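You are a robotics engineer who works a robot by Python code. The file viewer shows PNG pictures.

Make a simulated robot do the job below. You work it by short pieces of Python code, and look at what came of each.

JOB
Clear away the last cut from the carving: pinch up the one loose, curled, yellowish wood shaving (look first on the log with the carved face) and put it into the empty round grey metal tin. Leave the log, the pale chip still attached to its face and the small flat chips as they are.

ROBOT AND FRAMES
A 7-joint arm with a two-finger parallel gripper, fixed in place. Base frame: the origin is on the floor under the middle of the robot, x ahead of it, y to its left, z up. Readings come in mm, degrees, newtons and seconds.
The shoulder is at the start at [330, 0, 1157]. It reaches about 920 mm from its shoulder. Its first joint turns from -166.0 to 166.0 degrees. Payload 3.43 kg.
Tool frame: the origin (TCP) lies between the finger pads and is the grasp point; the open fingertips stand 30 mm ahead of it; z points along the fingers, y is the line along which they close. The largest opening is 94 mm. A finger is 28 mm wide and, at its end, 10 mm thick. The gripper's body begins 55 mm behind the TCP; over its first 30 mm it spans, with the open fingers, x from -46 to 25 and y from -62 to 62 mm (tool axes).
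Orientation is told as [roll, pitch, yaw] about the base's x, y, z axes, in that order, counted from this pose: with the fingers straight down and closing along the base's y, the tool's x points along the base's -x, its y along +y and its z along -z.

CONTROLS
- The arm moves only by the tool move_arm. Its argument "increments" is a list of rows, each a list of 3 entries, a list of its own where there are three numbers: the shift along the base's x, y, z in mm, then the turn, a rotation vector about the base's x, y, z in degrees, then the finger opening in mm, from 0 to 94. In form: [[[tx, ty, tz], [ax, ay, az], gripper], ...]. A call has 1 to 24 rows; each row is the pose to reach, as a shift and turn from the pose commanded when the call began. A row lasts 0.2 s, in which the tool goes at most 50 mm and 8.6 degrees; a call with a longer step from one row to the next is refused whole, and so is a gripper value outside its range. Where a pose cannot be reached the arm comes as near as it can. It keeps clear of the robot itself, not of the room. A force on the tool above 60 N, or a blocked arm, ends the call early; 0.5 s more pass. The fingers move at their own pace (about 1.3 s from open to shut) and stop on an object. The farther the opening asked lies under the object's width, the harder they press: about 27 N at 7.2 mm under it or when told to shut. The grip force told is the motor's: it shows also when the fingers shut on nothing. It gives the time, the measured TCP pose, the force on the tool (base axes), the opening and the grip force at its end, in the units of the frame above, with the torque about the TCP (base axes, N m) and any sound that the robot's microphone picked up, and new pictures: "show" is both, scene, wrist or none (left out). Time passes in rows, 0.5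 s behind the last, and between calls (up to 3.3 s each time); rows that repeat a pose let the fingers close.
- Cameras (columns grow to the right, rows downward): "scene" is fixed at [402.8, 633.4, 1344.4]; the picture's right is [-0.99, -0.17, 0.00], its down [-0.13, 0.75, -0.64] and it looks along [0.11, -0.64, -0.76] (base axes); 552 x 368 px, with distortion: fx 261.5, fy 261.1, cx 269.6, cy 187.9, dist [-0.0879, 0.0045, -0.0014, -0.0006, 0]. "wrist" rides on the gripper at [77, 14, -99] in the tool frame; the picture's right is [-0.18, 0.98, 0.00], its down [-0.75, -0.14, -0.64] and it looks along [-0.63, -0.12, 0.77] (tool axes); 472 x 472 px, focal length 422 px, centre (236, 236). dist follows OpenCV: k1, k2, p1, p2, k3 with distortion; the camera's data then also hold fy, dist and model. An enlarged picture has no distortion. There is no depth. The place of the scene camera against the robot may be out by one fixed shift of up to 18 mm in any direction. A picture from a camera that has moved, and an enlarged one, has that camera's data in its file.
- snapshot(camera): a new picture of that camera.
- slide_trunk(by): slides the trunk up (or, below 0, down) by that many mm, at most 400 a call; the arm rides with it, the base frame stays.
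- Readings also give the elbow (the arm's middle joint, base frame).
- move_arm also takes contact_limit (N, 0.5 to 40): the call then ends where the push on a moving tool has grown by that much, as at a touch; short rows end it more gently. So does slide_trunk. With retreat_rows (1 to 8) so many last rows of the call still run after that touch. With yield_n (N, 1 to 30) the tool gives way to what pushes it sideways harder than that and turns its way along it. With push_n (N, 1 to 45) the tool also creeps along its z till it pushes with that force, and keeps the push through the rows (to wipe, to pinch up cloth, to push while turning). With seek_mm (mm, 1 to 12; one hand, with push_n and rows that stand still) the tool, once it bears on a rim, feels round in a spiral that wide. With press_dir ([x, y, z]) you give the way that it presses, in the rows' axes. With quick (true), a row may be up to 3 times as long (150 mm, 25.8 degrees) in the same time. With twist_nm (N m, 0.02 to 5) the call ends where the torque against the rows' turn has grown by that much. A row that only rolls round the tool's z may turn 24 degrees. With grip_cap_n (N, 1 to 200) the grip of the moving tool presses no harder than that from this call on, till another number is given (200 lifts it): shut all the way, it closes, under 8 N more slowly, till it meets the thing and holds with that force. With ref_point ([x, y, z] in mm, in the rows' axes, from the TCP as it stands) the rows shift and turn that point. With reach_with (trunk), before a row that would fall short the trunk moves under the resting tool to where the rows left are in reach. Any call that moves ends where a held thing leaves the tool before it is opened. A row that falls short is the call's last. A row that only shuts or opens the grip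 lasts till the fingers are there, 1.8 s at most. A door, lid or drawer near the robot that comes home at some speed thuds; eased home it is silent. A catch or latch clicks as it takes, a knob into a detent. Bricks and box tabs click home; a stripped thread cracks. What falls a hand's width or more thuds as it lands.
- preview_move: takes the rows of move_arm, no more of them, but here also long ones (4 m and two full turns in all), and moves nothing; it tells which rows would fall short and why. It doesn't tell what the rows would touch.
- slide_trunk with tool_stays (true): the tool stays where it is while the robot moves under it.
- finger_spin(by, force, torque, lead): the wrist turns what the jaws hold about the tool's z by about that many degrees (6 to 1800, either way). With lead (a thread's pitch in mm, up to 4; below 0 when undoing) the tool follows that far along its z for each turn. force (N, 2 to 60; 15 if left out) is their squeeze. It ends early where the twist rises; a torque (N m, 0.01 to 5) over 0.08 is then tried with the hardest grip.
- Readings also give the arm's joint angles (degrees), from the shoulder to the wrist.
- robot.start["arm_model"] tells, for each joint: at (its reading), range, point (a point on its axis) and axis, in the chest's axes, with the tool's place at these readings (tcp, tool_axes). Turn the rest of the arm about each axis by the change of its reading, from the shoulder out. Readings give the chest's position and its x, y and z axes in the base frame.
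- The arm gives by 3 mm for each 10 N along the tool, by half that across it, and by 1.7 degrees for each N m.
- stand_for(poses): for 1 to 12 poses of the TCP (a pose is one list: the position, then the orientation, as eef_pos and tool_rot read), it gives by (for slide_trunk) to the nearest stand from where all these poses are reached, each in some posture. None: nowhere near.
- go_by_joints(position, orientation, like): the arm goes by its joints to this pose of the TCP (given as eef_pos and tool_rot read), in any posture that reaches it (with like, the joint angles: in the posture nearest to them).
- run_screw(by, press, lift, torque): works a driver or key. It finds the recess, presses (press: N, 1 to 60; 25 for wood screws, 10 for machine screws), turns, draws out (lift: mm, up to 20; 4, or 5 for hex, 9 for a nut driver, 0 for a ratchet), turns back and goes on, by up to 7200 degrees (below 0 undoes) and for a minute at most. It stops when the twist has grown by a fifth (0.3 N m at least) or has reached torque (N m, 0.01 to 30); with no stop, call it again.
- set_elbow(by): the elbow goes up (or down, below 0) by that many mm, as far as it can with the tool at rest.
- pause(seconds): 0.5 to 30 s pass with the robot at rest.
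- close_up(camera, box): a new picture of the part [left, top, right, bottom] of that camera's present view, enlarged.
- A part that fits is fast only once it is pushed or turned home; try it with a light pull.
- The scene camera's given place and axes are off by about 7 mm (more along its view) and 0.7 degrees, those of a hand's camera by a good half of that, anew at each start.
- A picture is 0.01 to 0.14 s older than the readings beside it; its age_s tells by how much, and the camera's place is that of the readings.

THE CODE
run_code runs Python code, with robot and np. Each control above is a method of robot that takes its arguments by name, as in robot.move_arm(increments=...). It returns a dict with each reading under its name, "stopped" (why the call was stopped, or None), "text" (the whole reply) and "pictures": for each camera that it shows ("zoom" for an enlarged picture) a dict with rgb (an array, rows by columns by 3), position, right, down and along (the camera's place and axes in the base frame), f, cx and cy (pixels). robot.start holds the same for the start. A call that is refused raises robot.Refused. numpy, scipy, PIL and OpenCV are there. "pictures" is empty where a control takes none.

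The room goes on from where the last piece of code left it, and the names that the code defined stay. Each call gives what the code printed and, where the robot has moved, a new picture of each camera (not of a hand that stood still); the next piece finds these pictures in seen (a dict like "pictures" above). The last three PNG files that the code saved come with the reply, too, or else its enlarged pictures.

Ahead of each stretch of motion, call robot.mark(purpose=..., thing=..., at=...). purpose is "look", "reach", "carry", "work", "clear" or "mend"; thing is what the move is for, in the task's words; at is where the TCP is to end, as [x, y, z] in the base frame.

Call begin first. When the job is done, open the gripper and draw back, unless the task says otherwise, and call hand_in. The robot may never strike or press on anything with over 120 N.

Request:
begin()

```text
The code runs in /workdir/runs/start0.
time_s: 0.0
eef_pos: [644.1, 120.2, 1125.4]
tool_rot: [0.0, 0.0, 0.1]
wrist_force: [0.1, 0.0, 0.3]
moment: [0.03, 0.02, 0.01]
opening: 94.1
finger_force: 0.0
joint angles: [37.8, 99.4, -67.2, 117.0, -70.7, 105.4, -96.3]
elbow: [639.6, -194.2, 1228.6]
trunk travel left (down, up): [-352.0, 258.0]
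chest position: [329.9, 1.4, 1156.3]
chest axes: [[1.0, 0.0004, -0.0002], [-0.0004, 1.0, 0.0], [0.0002, 0.0, 1.0]]
at 0 s; pictures: scene, wrist
```

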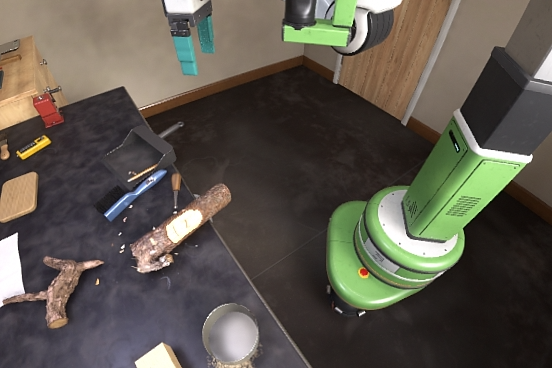

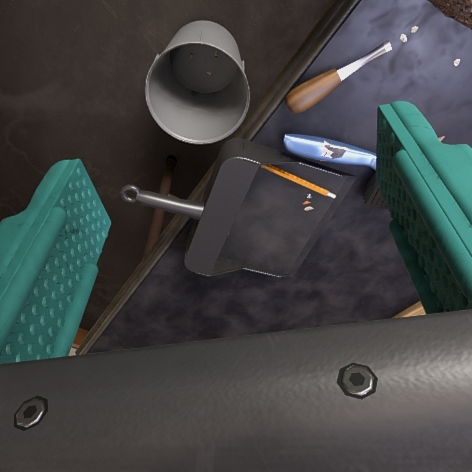

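```python
from PIL import Image
print(robot.start.keys())
print(robot.start['arm_model'])
for k,p in robot.start['pictures'].items():
    print(k,{a:b for a,b in p.items() if a!='rgb'})
r=robot.close_up(camera='scene',box=[110,170,250,290]); 
z=r['pictures']['zoom'];print({a:b for a,b in z.items() if a!='rgb'}, z['rgb'].shape)
Image.fromarray(z['rgb']).save('a.png')
r=robot.close_up(camera='scene',box=[170,280,290,368]); 
z2=r['pictures']['zoom']
Image.fromarray(z2['rgb']).save('b.png')
r=robot.close_up(camera='scene',box=[0,80,320,368]); 
z3=r['pictures']['zoom']
Image.fromarray(z3['rgb']).save('c.png')
```

```text
dict_keys(['stopped', 'text', 'time_s', 'eef_pos', 'tool_rot', 'wrist_force', 'moment', 'opening', 'finger_force', 'joint angles', 'elbow', 'trunk travel left (down, up)', 'chest position', 'chest axes', 'pictures', 'arm_model'])
{'at': [37.83, 99.37, -67.25, 117.01, -70.72, 105.4, -96.35], 'range': [[-164.0, 164.0], [-66.0, 124.0], [-147.0, 147.0], [2.0, 147.0], [-164.0, 164.0], [-115.0, 115.0], [-172.0, 172.0]], 'point': [[-0.3, 0.0, 100.3], [-0.2, 0.0, 0.3], [86.5, -67.4, 18.4], [308.2, -195.7, 75.1], [354.2, -102.0, 115.0], [313.6, 119.4, 174.5], [313.6, 119.5, 104.5]], 'axis': [[0.0002, 0.0, -1.0], [-0.6133, -0.7898, -0.0001], [0.7793, -0.6051, 0.1629], [-0.356, -0.2134, 0.9098], [0.1057, 0.9581, 0.2661], [-0.994, 0.1097, -0.0002], [0.0003, 0.0006, -1.0]], 'slides': [False, False, False, False, False, False, False], 'tcp': [313.6, 119.5, -30.5], 'tool_axes': [[-1.0, -0.0009, -0.0003], [-0.0009, 1.0, 0.0006], [0.0003, 0.0006, -1.0]]}
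scene {'position': array([ 402.8,  633.4, 1344.4]), 'right': array([-0.9858, -0.1678,  0.    ]), 'down': array([-0.1283,  0.7539, -0.6443]), 'along': array([ 0.1081, -0.6352, -0.7647]), 'f': 261.5, 'cx': 269.6, 'cy': 187.9, 'fy': 261.1, 'dist': array([-0.0879,  0.0045, -0.0014, -0.0006,  0.    ]), 'model': 'radial', 'age_s': 0.045}
wrist {'position': array([ 566.1,  132.5, 1224.2]), 'right': array([ 1.813e-01,  9.835e-01, -9.000e-04]), 'down': array([ 0.7535, -0.1383,  0.6427]), 'along': array([ 0.632 , -0.1172, -0.7662]), 'f': 421.6, 'cx': 236.0, 'cy': 236.0, 'age_s': 0.043}
{'position': array([ 402.8,  633.4, 1344.4]), 'right': array([-0.9858, -0.1678,  0.    ]), 'down': array([-0.1283,  0.7539, -0.6443]), 'along': array([ 0.1081, -0.6352, -0.7647]), 'f': 771.0, 'cx': 552.3, 'cy': 54.2, 'age_s': 0.045} (372, 552, 3)
at 0 s; pictures: a.png, b.png, c.png
```

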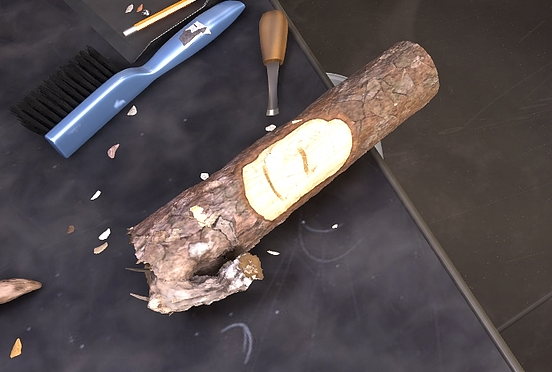

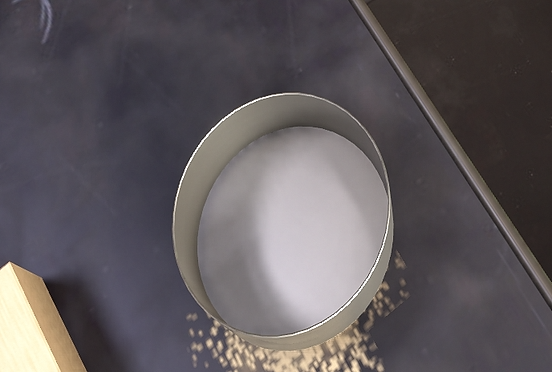

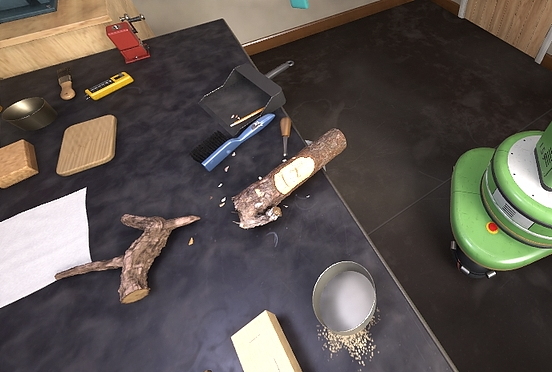

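```python
def zoom(cam,box,name,scale=2):
    r=robot.close_up(camera=cam,box=box); z=r['pictures']['zoom']
    im=Image.fromarray(z['rgb']); im=im.resize((im.width*scale,im.height*scale),Image.LANCZOS); im.save(name)
    print(name,{a:b for a,b in z.items() if a in('f','cx','cy')}, z['rgb'].shape)
    return z
za=zoom('scene',[125,222,185,278],'a.png')
zb=zoom('scene',[160,200,220,248],'b.png')
zc=zoom('wrist',[330,0,472,142],'c.png')
```

```text
a.png {'f': 1632.0, 'cx': 1012.4, 'cy': -215.8} (372, 552, 3)
b.png {'f': 1972.9, 'cx': 885.7, 'cy': -92.0} (372, 552, 3)
c.png {'f': 1401.3, 'cx': -312.5, 'cy': 784.5} (472, 472, 3)
at 0 s; pictures: a.png, b.png, c.png
```

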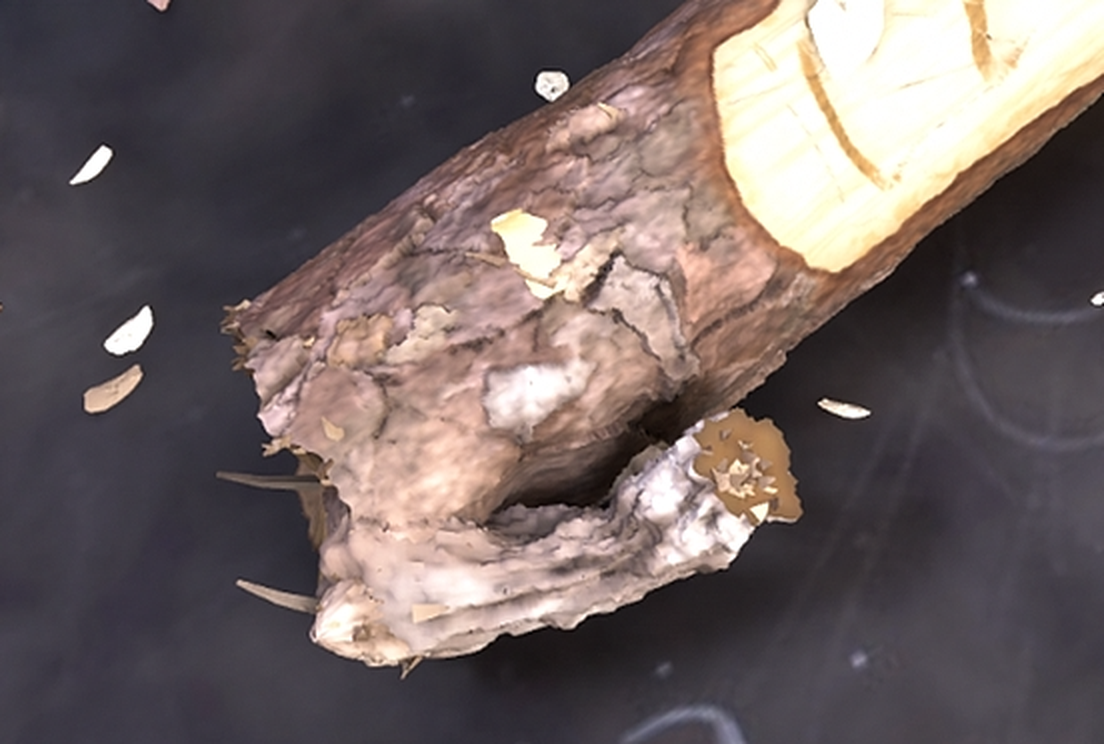

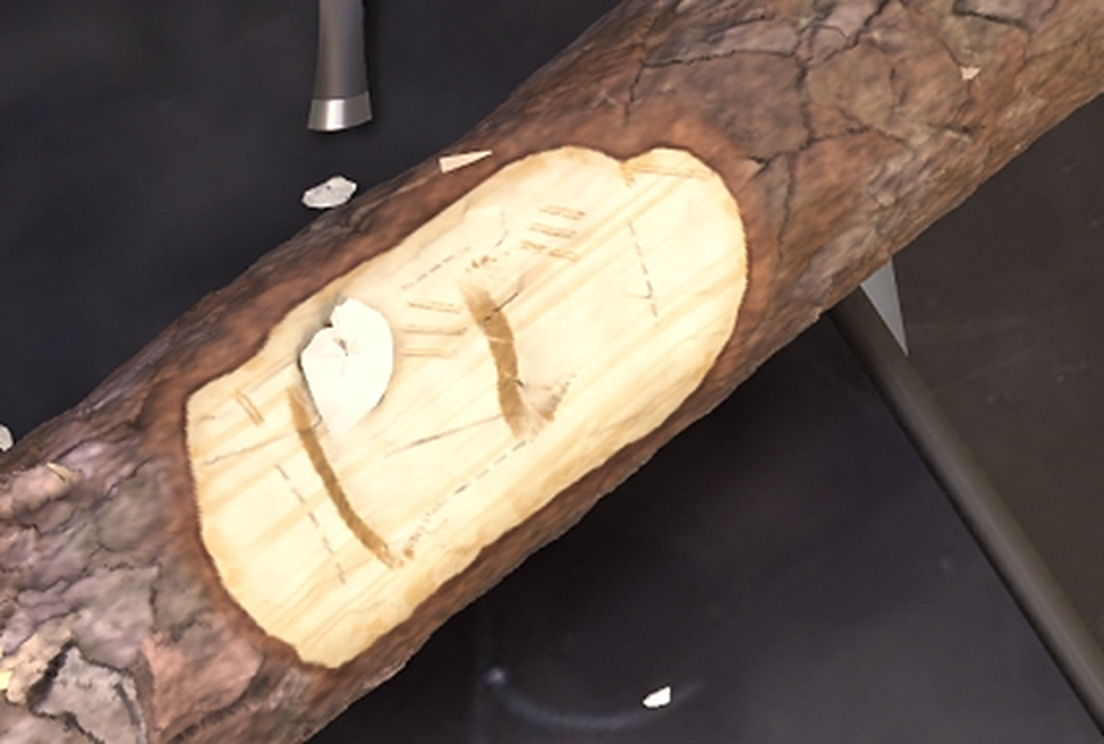

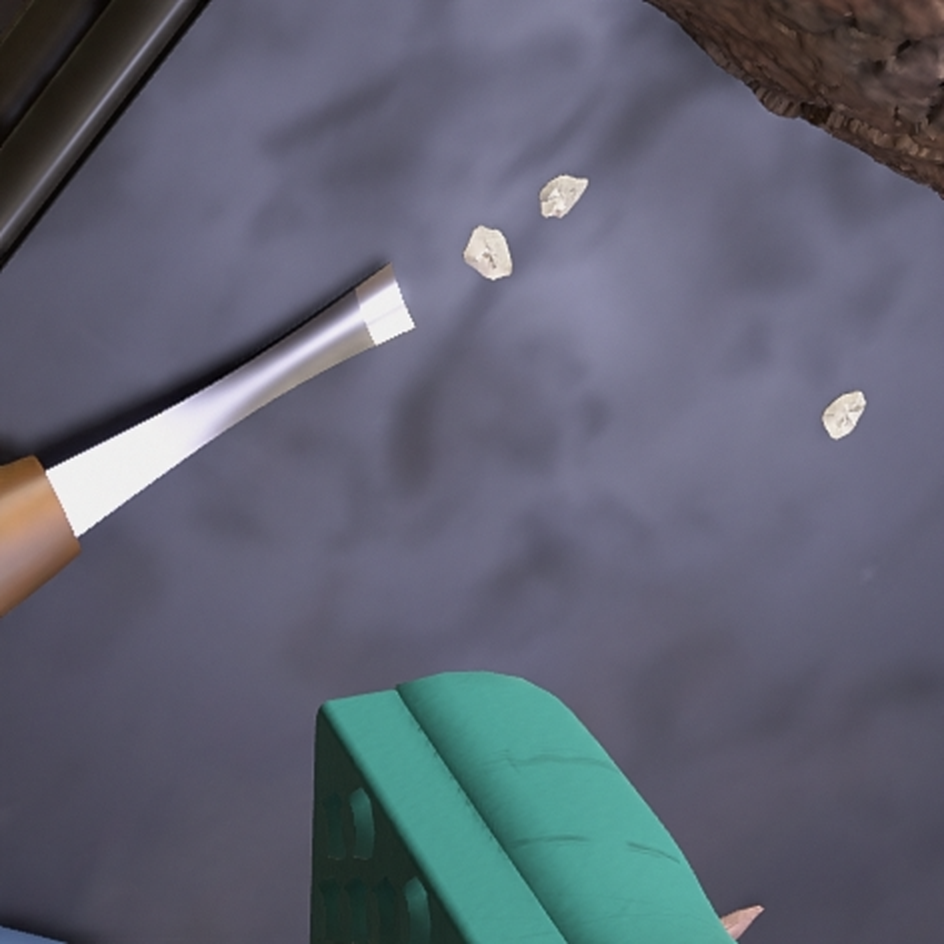

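```python
import cv2
def ray(p,u,v):
    if 'dist' in p and p.get('dist') is not None:
        K=np.array([[p['f'],0,p['cx']],[0,p.get('fy',p['f']),p['cy']],[0,0,1.]])
        x,y=cv2.undistortPoints(np.array([[[u,v]]],float),K,np.array(p['dist'],float))[0,0]
    else:
        x=(u-p['cx'])/p['f'];y=(v-p['cy'])/p['f']
    d=x*np.array(p['right'])+y*np.array(p['down'])+np.array(p['along'])
    return np.array(p['position'],float),d/np.linalg.norm(d)
def tri(*rays):
    A=np.zeros((3,3));b=np.zeros(3)
    for o,d in rays:
        M=np.eye(3)-np.outer(d,d);A+=M;b+=M@o
    X=np.linalg.solve(A,b)
    return X,[round(float(np.linalg.norm(np.cross(X-o,d))),1) for o,d in rays]
def atz(r,z):
    o,d=r;return o+d*(z-o[2])/d[2]
def proj(p,X):
    v=np.array(X,float)-p['position'];zz=v@p['along']
    return np.array([p['cx']+p['f']*(v@p['right'])/zz,p['cy']+p['f']*(v@p['down'])/zz])
print('chisel tip',tri(ray(zb,339/2,127/2),ray(zc,403/2,296/2)))
print('chip',tri(ray(zb,329/2,192/2),ray(zc,488/2,253/2)))
print('chip2',tri(ray(za,551/2,85/2),ray(zc,844/2,414/2)))
w0=robot.start['pictures']['wrist']; s0=robot.start['pictures']['scene']
print('chisel butt',tri(ray(z,274,11),ray(w0,288,105)))
print('brush end',tri(ray(z,243,4),ray(w0,285,141)))
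for zz in (760,780,800,820,840,860,880): print(zz,atz(ray(za,527/2,250/2),zz))
zd=zoom('scene',[142,232,166,250],'a.png')
ze=zoom('scene',[0,230,130,340],'b.png')
```

```text
chisel tip (array([724.1558394 , 266.77048003, 763.63971484]), [3.0, 3.0])
chip (array([720.68212337, 279.7761257 , 762.48199598]), [3.2, 3.2])
chip2 (array([756.54076625, 337.85738641, 762.20539395]), [3.7, 3.7])
chisel butt (array([763.97857344, 155.10060148, 778.88914426]), [3.9, 3.9])
brush end (array([805.85071541, 146.62724796, 773.95311955]), [0.8, 0.8])
760 [749.62494078 372.95009331 760.        ]
780 [737.75550406 381.86350559 780.        ]
800 [725.88606735 390.77691786 800.        ]
820 [714.01663063 399.69033014 820.        ]
840 [702.14719392 408.60374242 840.        ]
860 [690.27775721 417.51715469 860.        ]
880 [678.40832049 426.43056697 880.        ]
a.png {'f': 3224.7, 'cx': 1733.6, 'cy': -486.0} (372, 552, 3)
b.png {'f': 706.3, 'cx': 901.0, 'cy': -117.6} (372, 552, 3)
at 0 s; pictures: a.png, b.png
```

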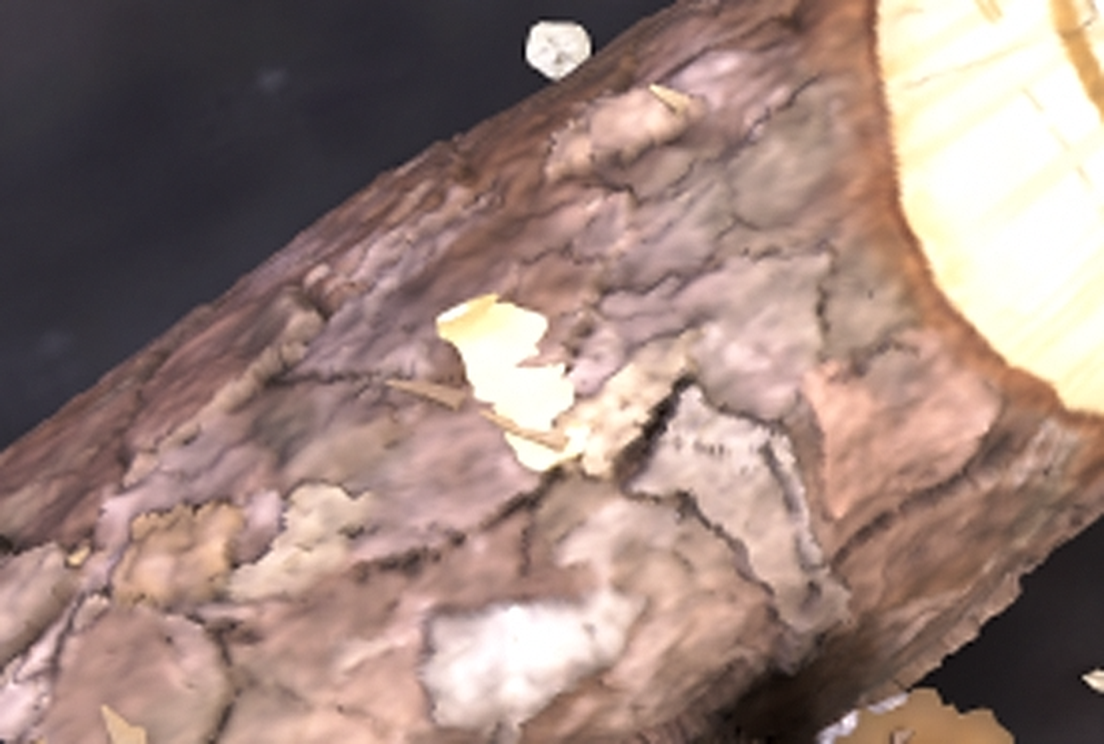

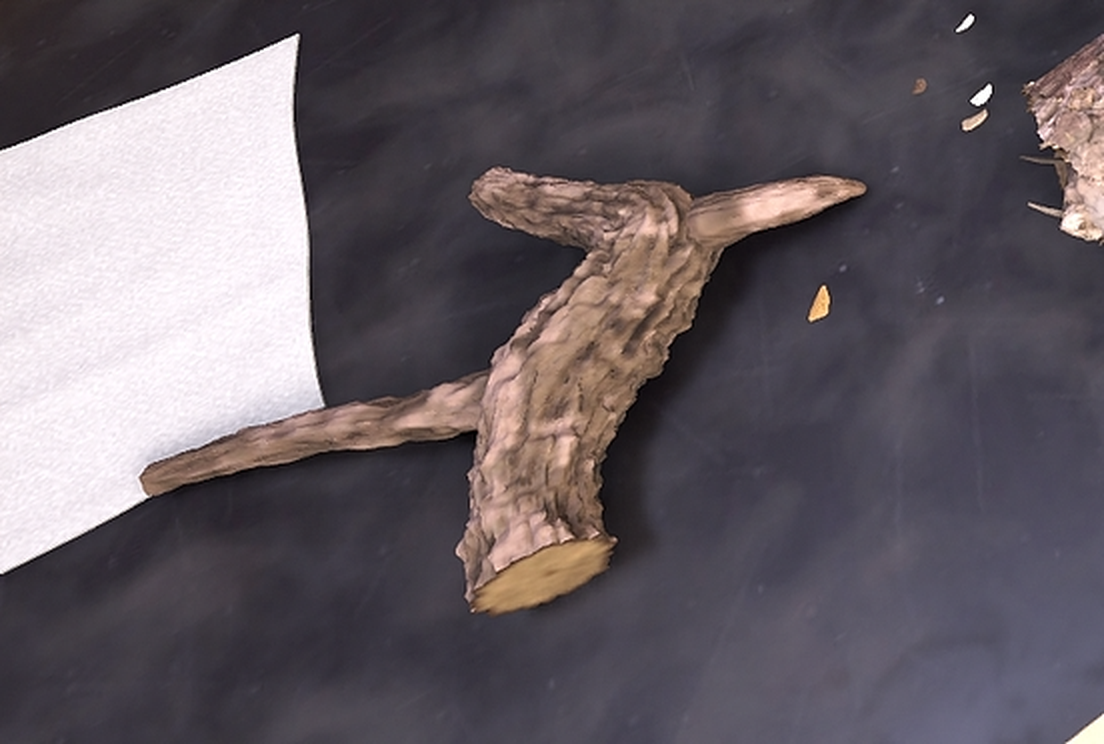

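```python
np.set_printoptions(precision=1,suppress=True)
for zz in (830,845):
    print('shaving ends',atz(ray(zd,468/2,305/2),zz),atz(ray(zd,548/2,468/2),zz))
# log silhouette in z
for a,b in [((165,204),(245,251)),((238,155),(275,228)),((345,80),(380,140))]:
    r1=ray(z,*a);r2=ray(z,*b)
    P1=atz(r1,800);P2=atz(r2,800)
    print(P1,P2,(P1+P2)/2)
# tangent planes
def plane(p,a,b):
    n=np.cross(ray(p,*a)[1],ray(p,*b)[1]);return n/np.linalg.norm(n)
n1=plane(z,(165,204),(345,80));n2=plane(z,(275,228),(420,110))
ax=np.cross(n1,n2);ax/=np.linalg.norm(ax);print('axis',np.round(ax*100), np.degrees(np.arccos(n1@n2)))
# tin
rim=[(293,93),(340,105),(375,145),(390,200),(375,265),(330,318),(275,336),(220,320),(185,280),(173,230),(190,163),(235,112)]
bot=[(305,127),(350,140),(380,180),(250,143),(215,180),(197,240),(205,290)]
def circ(P):
    P=np.array(P)[:,:2];A=np.c_[2*P,np.ones(len(P))];s=np.linalg.lstsq(A,(P**2).sum(1),rcond=None)[0]
    R=np.sqrt(s[2]+s[0]**2+s[1]**2);return s[:2],R,np.linalg.norm(P-s[:2],axis=1).std()
print('bot',circ([atz(ray(z2,*q),764) for q in bot]))
for zz in (790,800,810,820,830): print(zz,circ([atz(ray(z2,*q),zz) for q in rim]))
```

```text
shaving ends [714.8 398.2 830. ] [700.4 412.1 830. ]
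shaving ends [705.7 405.1 845. ] [691.7 418.5 845. ]
[756.6 386.  800. ] [677.2 413.2 800. ] [716.9 399.6 800. ]
[719.1 333.1 800. ] [662.3 391.2 800. ] [690.7 362.1 800. ]
[658.2 242.3 800. ] [607.3 299.  800. ] [632.7 270.6 800. ]
axis [35. 90. 27.] 6.1547815423443515
bot (array([490.6, 549.5]), np.float64(49.45214214405056), np.float64(0.30393910201998303))
790 (array([494.9, 544.3]), np.float64(53.40884321757629), np.float64(0.3165439445163572))
800 (array([493.2, 545.9]), np.float64(52.44548024467154), np.float64(0.31083427740748515))
810 (array([491.5, 547.6]), np.float64(51.4821172717701), np.float64(0.3051246102985948))
820 (array([489.9, 549.2]), np.float64(50.51875429887504), np.float64(0.29941494318971174))
830 (array([488.2, 550.8]), np.float64(49.55539132596852), np.float64(0.2937052760808248))
at 0 s; pictures: none, as the robot has not moved
```

```python
from scipy.spatial.transform import Rotation as Rot
cur={'p':np.array(robot.start['eef_pos'],float),'R':Rot.from_euler('xyz',robot.start['tool_rot'],degrees=True),'g':94.}
def rows_to(p,rpy=None,g=None,n=None,vmax=40,wmax=7):
    d=np.array(p,float)-cur['p']
    R=cur['R'] if rpy is None else Rot.from_euler('xyz',rpy,degrees=True)
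    rv=(R*cur['R'].inv()).as_rotvec(degrees=True)
    g=cur['g'] if g is None else g
    if n is None: n=int(max(2,np.ceil(1.5*np.linalg.norm(d)/vmax),np.ceil(1.5*np.linalg.norm(rv)/wmax)))
    rows=[]
    for i in range(1,n+1):
        t=i/n;s=3*t*t-2*t**3
        rows.append([(d*s).tolist(),(rv*s).tolist(),float(g)])
    return rows,R,g
def go(p,rpy=None,g=None,n=None,vmax=40,**kw):
    rows,R,g=rows_to(p,rpy,g,n,vmax)
    r=robot.move_arm(increments=rows,**kw)
    print(r['text'])
    if r['stopped']: cur['p']=np.array(r['eef_pos'],float);cur['R']=Rot.from_euler('xyz',r['tool_rot'],degrees=True)
    else: cur['p']=np.array(p,float);cur['R']=R
    cur['g']=g
    return r
print(robot.stand_for(poses=[[705,405,865,0,0,-45],[490,549,830,0,0,-45],[490,549,830,0,0,0]])['text'])
rows,_,_=rows_to([672,355,985],[0,0,-20],40)
print(robot.preview_move(increments=rows+[[[61,285,-260],[0,0,-45],40]])['text'])
```

```text
by: -100.0
every row is in reach
at 0 s; pictures: scene, wrist
```

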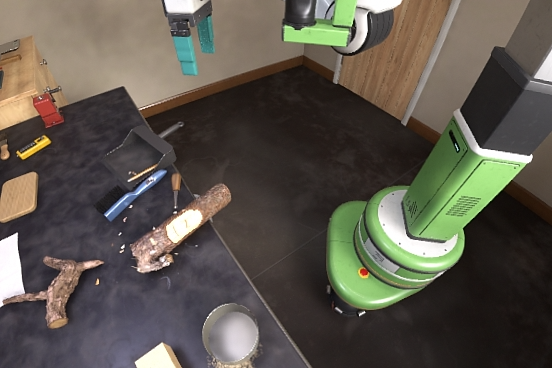

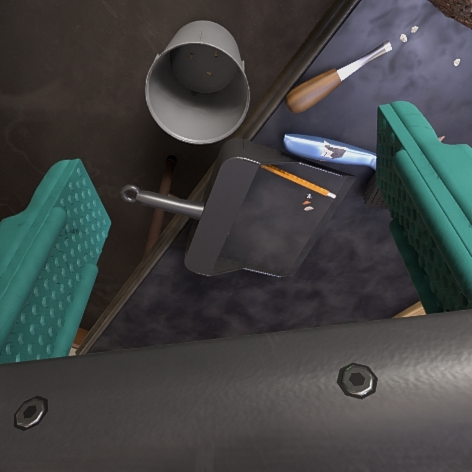

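```python
for ps in ([705,405,865,0,0,-45],[705,405,845,0,0,-45],[490,549,830,0,0,-45],[490,549,830,0,0,0],[490,549,810,0,0,0],[490,549,810,0,0,30],[490,549,870,0,0,-45],[490,549,930,0,0,-45]):
    print(ps,robot.stand_for(poses=[ps])['text'])
p0=cur['p']
def row(p,yaw): return [(np.array(p)-p0).tolist(),[0,0,yaw],40]
for yw in (-45,-20,0,30):
    print(yw,robot.preview_move(increments=[row([672,355,985],-20),row([705,405,930],-45),row([705,405,855],-45),row([705,405,930],-45),row([490,549,930],yw),row([490,549,870],yw),row([490,549,840],yw),row([490,549,810],yw)])['text'])
```

```text
[705, 405, 865, 0, 0, -45] by: 0.0
[705, 405, 845, 0, 0, -45] by: 0.0
[490, 549, 830, 0, 0, -45] by: -100.0
[490, 549, 830, 0, 0, 0] by: -100.0
[490, 549, 810, 0, 0, 0] by: -100.0
[490, 549, 810, 0, 0, 30] by: -100.0
[490, 549, 870, 0, 0, -45] by: 0.0
[490, 549, 930, 0, 0, -45] by: 0.0
-45 every row is in reach
-20 every row is in reach
0 every row is in reach
30 every row is in reach
at 0 s; pictures: scene, wrist
```

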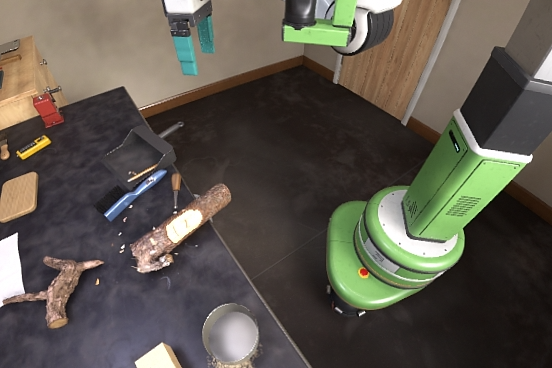

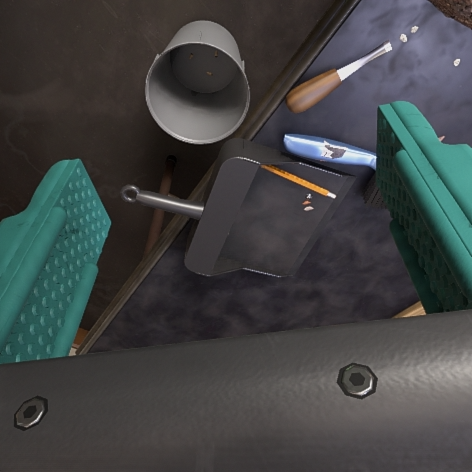

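```python
robot.mark(purpose='reach',thing='the loose curled wood shaving',at=[705,405,865])
r=go([672,358,980],[0,0,-20],40,show='wrist')
w1=r['pictures']['wrist']
q=proj(w1,[705,405,835]);print(q)
def zoom_at(cam,q,h,name,W=472,H=472):
    l=int(np.clip(q[0]-h,0,W-2*h));t=int(np.clip(q[1]-h,0,H-2*h))
    return zoom(cam,[l,t,l+2*h,t+2*h],name)
w1z=zoom_at('wrist',q,60,'a.png')
```

```text
time_s: 2.9
eef_pos: [672.5, 357.4, 978.9]
tool_rot: [-0.3, 0.1, -19.9]
wrist_force: [0.3, 0.0, 0.1]
moment: [-0.01, -0.04, 0.02]
opening: 40.0
finger_force: 0.0
joint angles: [1.2, 95.9, -92.2, 91.4, -84.0, 87.9, -70.1]
elbow: [699.0, 29.9, 1192.3]
joints allow a turn about the tool's z of: [240.0, -100.0]
trunk travel left (down, up): [-352.0, 258.0]
chest position: [330.2, -1.2, 1157.0]
chest axes: [[1.0, 0.0001, -0.0002], [-0.0001, 1.0, -0.0001], [0.0002, 0.0001, 1.0]]
[337.1  74.3]
a.png {'f': 1658.2, 'cx': -161.3, 'cy': 873.2} (472, 472, 3)
at 3 s; pictures: scene, wrist, a.png
```

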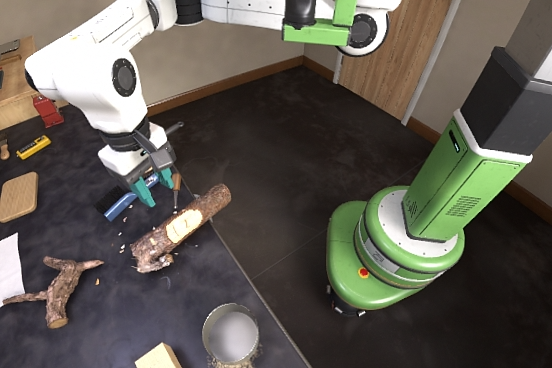

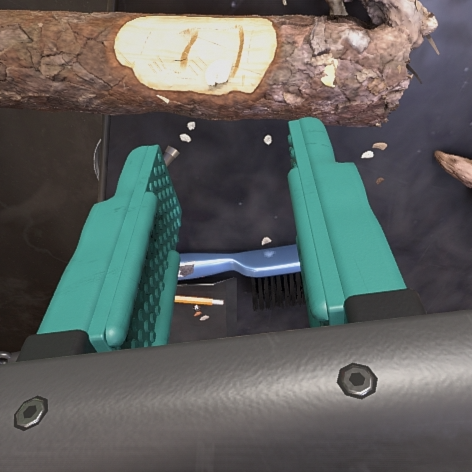

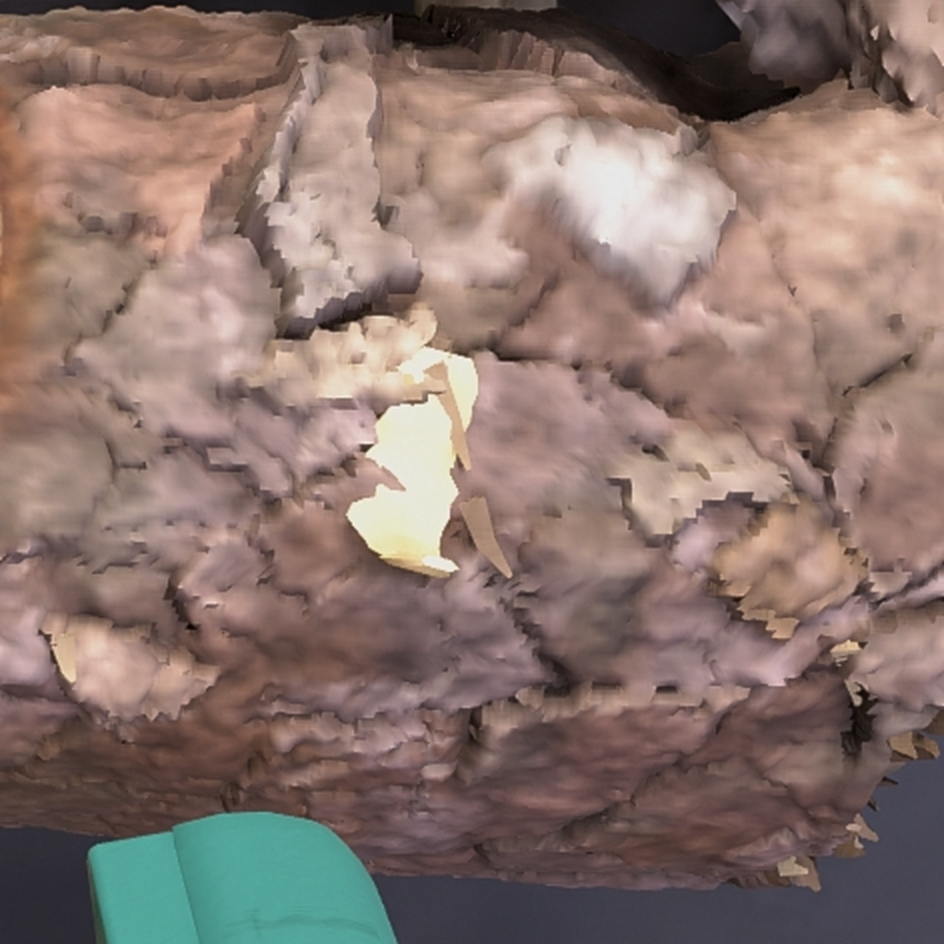

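```python
w1y=zoom_at('wrist',(329,72),30,'a.png')
w1f=zoom_at('wrist',(200,60),70,'b.png')
w1c=zoom_at('wrist',(225,140),65,'c.png')
print('notch',tri(ray(zd,520/2,365/2),ray(w1z,403/2,489/2)))
print('tip',tri(ray(zd,438/2,320/2),ray(w1z,457/2,569/2)))
print('splinter tip',tri(ray(zd,388/2,382/2),ray(w1z,510/2,577/2)))
print('chip2 wrist-wrist',tri(ray(w1,268,140),ray(zc,844/2,414/2)))
print('chip wrist-wrist',tri(ray(w1,185.5,138),ray(zc,488/2,253/2)))
print('chip2 wrist-scene',tri(ray(w1,268,140),ray(za,551/2,85/2)))
```

```text
a.png {'f': 3316.5, 'cx': -495.6, 'cy': 1526.1} (472, 472, 3)
b.png {'f': 1421.4, 'cx': 357.4, 'cy': 795.7} (472, 472, 3)
c.png {'f': 1530.7, 'cx': 275.9, 'cy': 584.6} (472, 472, 3)
notch (array([708.7, 400.8, 825.5]), [1.4, 1.4])
tip (array([712.6, 401.8, 834.3]), [1.4, 1.4])
splinter tip (array([718.4, 405.2, 827.2]), [1.4, 1.4])
chip2 wrist-wrist (array([755.1, 337.5, 760.9]), [1.8, 1.8])
chip wrist-wrist (array([719.7, 279.7, 760.2]), [1.5, 1.5])
chip2 wrist-scene (array([756.8, 339. , 765.4]), [1.9, 1.9])
at 3 s; pictures: a.png, b.png, c.png
```

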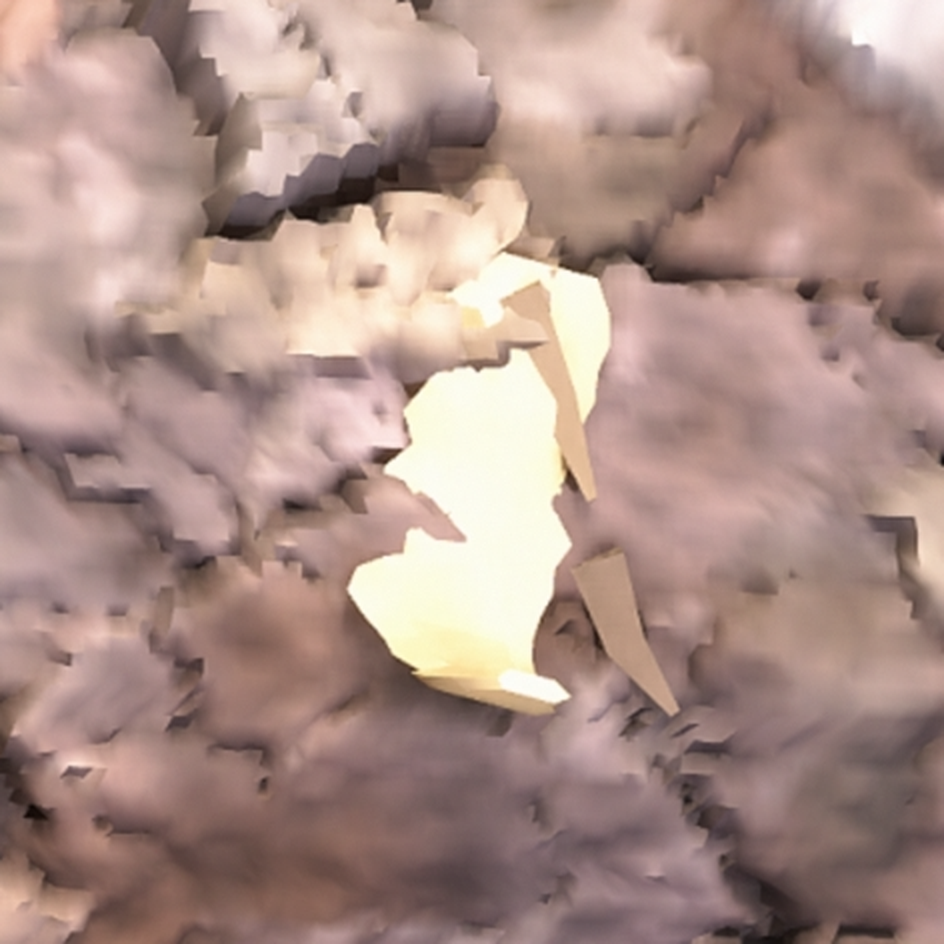

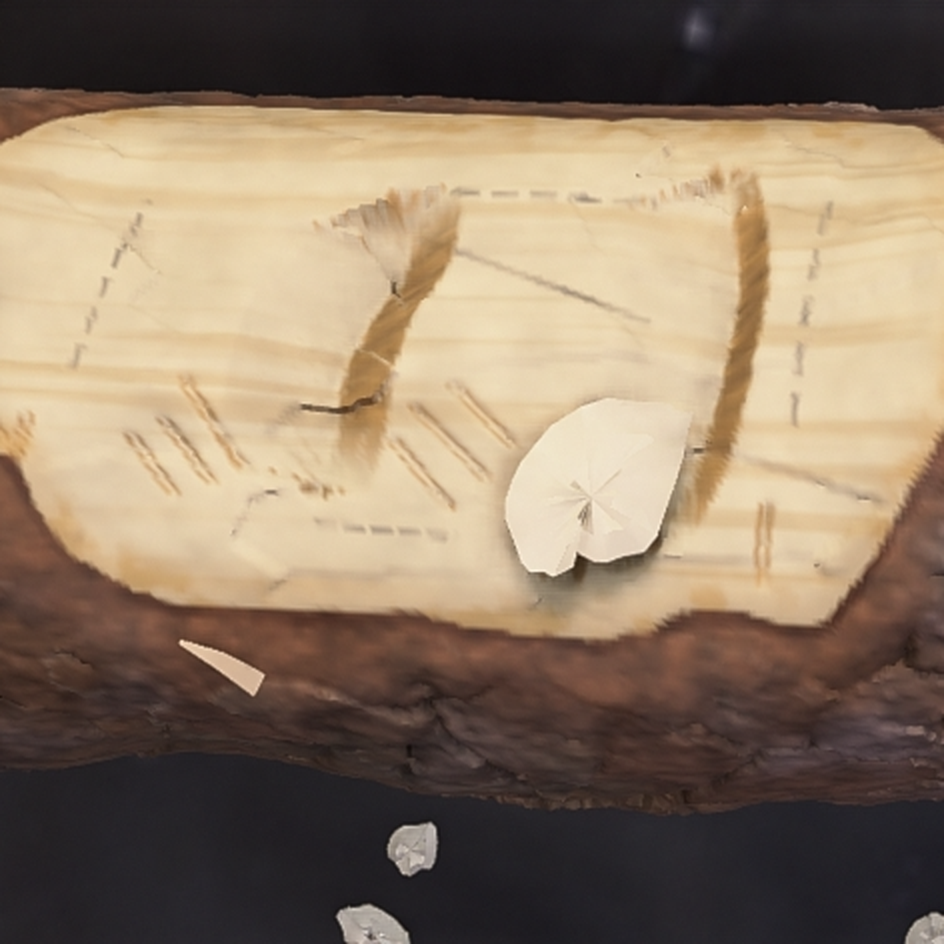

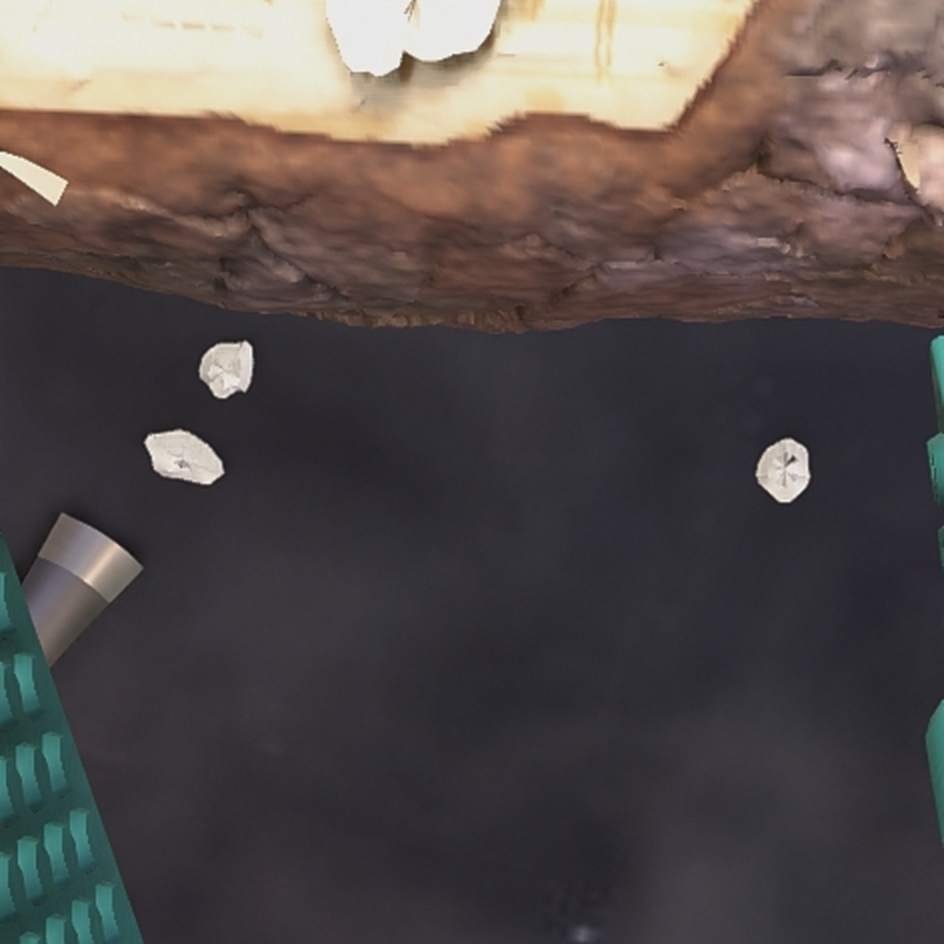

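```python
for q in [(530,270),(470,690),(350,585),(570,545),(388,468),(565,470)]:
    print(q,atz(ray(w1y,q[0]/2,q[1]/2),828))
robot.mark(purpose='reach',thing='the loose curled wood shaving',at=[707,402,858])
r=go([706,402,900],[0,0,-35],30,vmax=25,show='wrist')
w2=r['pictures']['wrist']
q=proj(w2,[707,402,828]);print(q)
w2z=zoom_at('wrist',q,90,'a.png')
w2y=zoom_at('wrist',q,40,'b.png')
```

```text
(530, 270) [698.5 406.2 828. ]
(470, 690) [711.8 398.4 828. ]
(350, 585) [705.8 396.  828. ]
(570, 545) [708.6 403.7 828. ]
(388, 468) [702.5 398.9 828. ]
(565, 470) [705.9 404.6 828. ]
time_s: 5.1
eef_pos: [705.9, 402.3, 900.5]
tool_rot: [0.0, -0.2, -34.9]
wrist_force: [-0.4, -0.1, 0.1]
moment: [-0.01, 0.01, -0.01]
opening: 30.1
finger_force: 0.0
joint angles: [-5.9, 89.5, -97.7, 77.8, -89.1, 82.4, -61.5]
elbow: [696.3, 72.0, 1149.0]
joints allow a turn about the tool's z of: [230.0, -110.0]
trunk travel left (down, up): [-352.0, 258.0]
chest position: [330.1, -1.2, 1157.0]
chest axes: [[1.0, 0.0, -0.0002], [0.0, 1.0, -0.0001], [0.0002, 0.0001, 1.0]]
[239.7 121.6]
a.png {'f': 1105.5, 'cx': 228.1, 'cy': 537.6} (472, 472, 3)
b.png {'f': 2487.4, 'cx': 218.3, 'cy': 914.5} (472, 472, 3)
at 5 s; pictures: scene, wrist, a.png, b.png
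```

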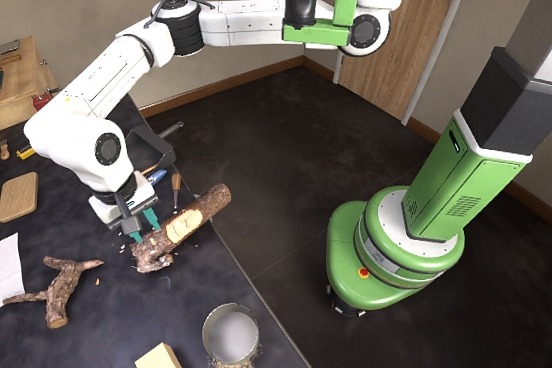

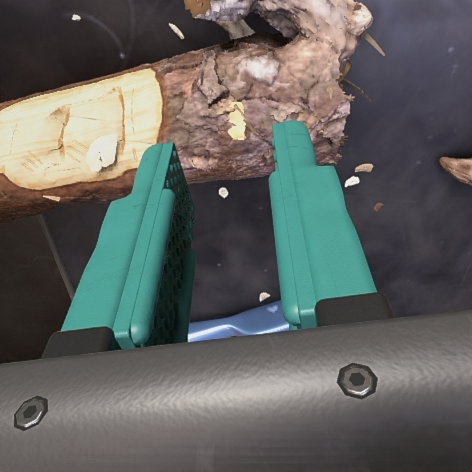

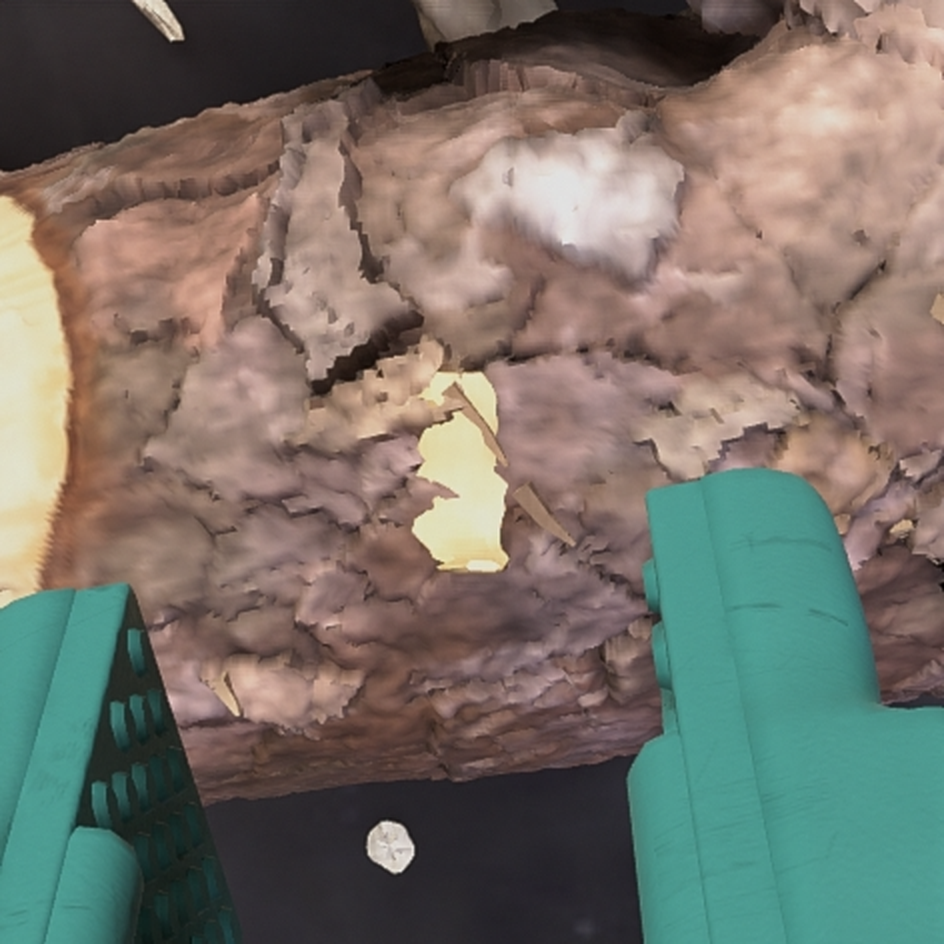

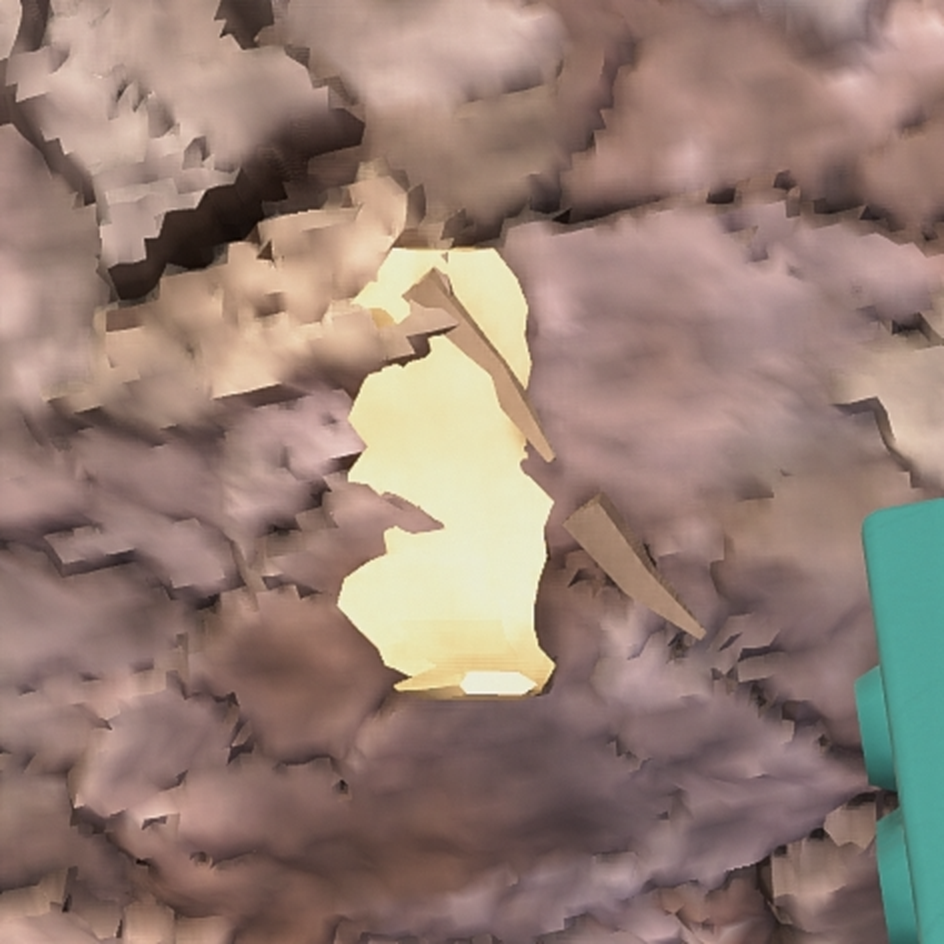

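```python
M={'notch':((466,541),(443,526)),'leftcorner':((348,590),(338,603)),'left2':((386,468),(348,478)),'rightmid':((571,544),(554,503)),
'tipR':((570,695),(538,685)),'tipL':((499,680),(460,683)),'curlL':((414,673),(394,687)),'backL':((452,295),(352,303)),'backR':((600,279),(497,250)),'backL2':((503,254),(392,249)),'backslit':((552,275),(447,260)),
'spl tip':((677,712),(703,636)),'spl base':((573,570),(564,523)),'spl2 tip':((592,498),(550,460)),'spl2 base':((540,282),(435,269)),'bark':((545,341),(457,324))}
P={}
for k,(a,b) in M.items():
    P[k],e=tri(ray(w1y,a[0]/2,a[1]/2),ray(w2y,b[0]/2,b[1]/2));print(k,P[k],e)
print('chip2',tri(ray(w1c,783/2,470/2),ray(w2z,390/2,846/2)))
# finger corners in tool frame
def toolR(rot): return Rot.from_euler('xyz',rot,degrees=True).as_matrix()@np.diag([-1,1,-1])
r2=r
Rt=toolR(r2['tool_rot']);T=np.array(r2['eef_pos'])
for nm,q in (('R',(647,491)),('L',(131,584))):
    o,d=ray(w2z,q[0]/2,q[1]/2);o=Rt.T@(o-T);d=Rt.T@d
    print(nm,o,atz((o,d),30))
w2f=zoom('wrist',[120,100,340,320],'a.png')
s2=zoom('scene',[110,200,190,270],'b.png')
```

```text
notch [706.4 400.3 829.4] [0.4, 0.4]
leftcorner [705.3 395.8 830.6] [0.4, 0.4]
left2 [703.  398.8 828.1] [0.5, 0.5]
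rightmid [708.8 403.6 828.8] [0.5, 0.5]
tipR [710.  401.4 838.3] [0.5, 0.5]
tipL [708.1 399.4 838.1] [0.4, 0.4]
curlL [707.3 396.8 835.8] [0.5, 0.5]
backL [698.8 403.3 826.8] [0.4, 0.4]
backR [701.3 408.2 826.2] [0.5, 0.5]
backL2 [698.7 405.5 826. ] [0.4, 0.4]
backslit [700.2 406.8 826.4] [0.5, 0.5]
spl tip [715.5 404.7 831.6] [0.5, 0.5]
spl base [709.6 403.3 828.9] [0.5, 0.5]
spl2 tip [707.3 404.9 829.5] [0.5, 0.5]
spl2 base [700.1 406.3 826.6] [0.5, 0.5]
bark [701.9 405.6 827.5] [0.5, 0.5]
chip2 (array([755.1, 338.4, 765.5]), [0.6, 0.6])
R [  78.    13.2 -100.4] [15.5 14.  30. ]
L [  78.    13.2 -100.4] [ 15.3 -19.8  30. ]
a.png {'f': 904.5, 'cx': 248.9, 'cy': 291.8} (472, 472, 3)
b.png {'f': 1317.1, 'cx': 898.3, 'cy': -62.0} (372, 552, 3)
at 5 s; pictures: a.png, b.png
```

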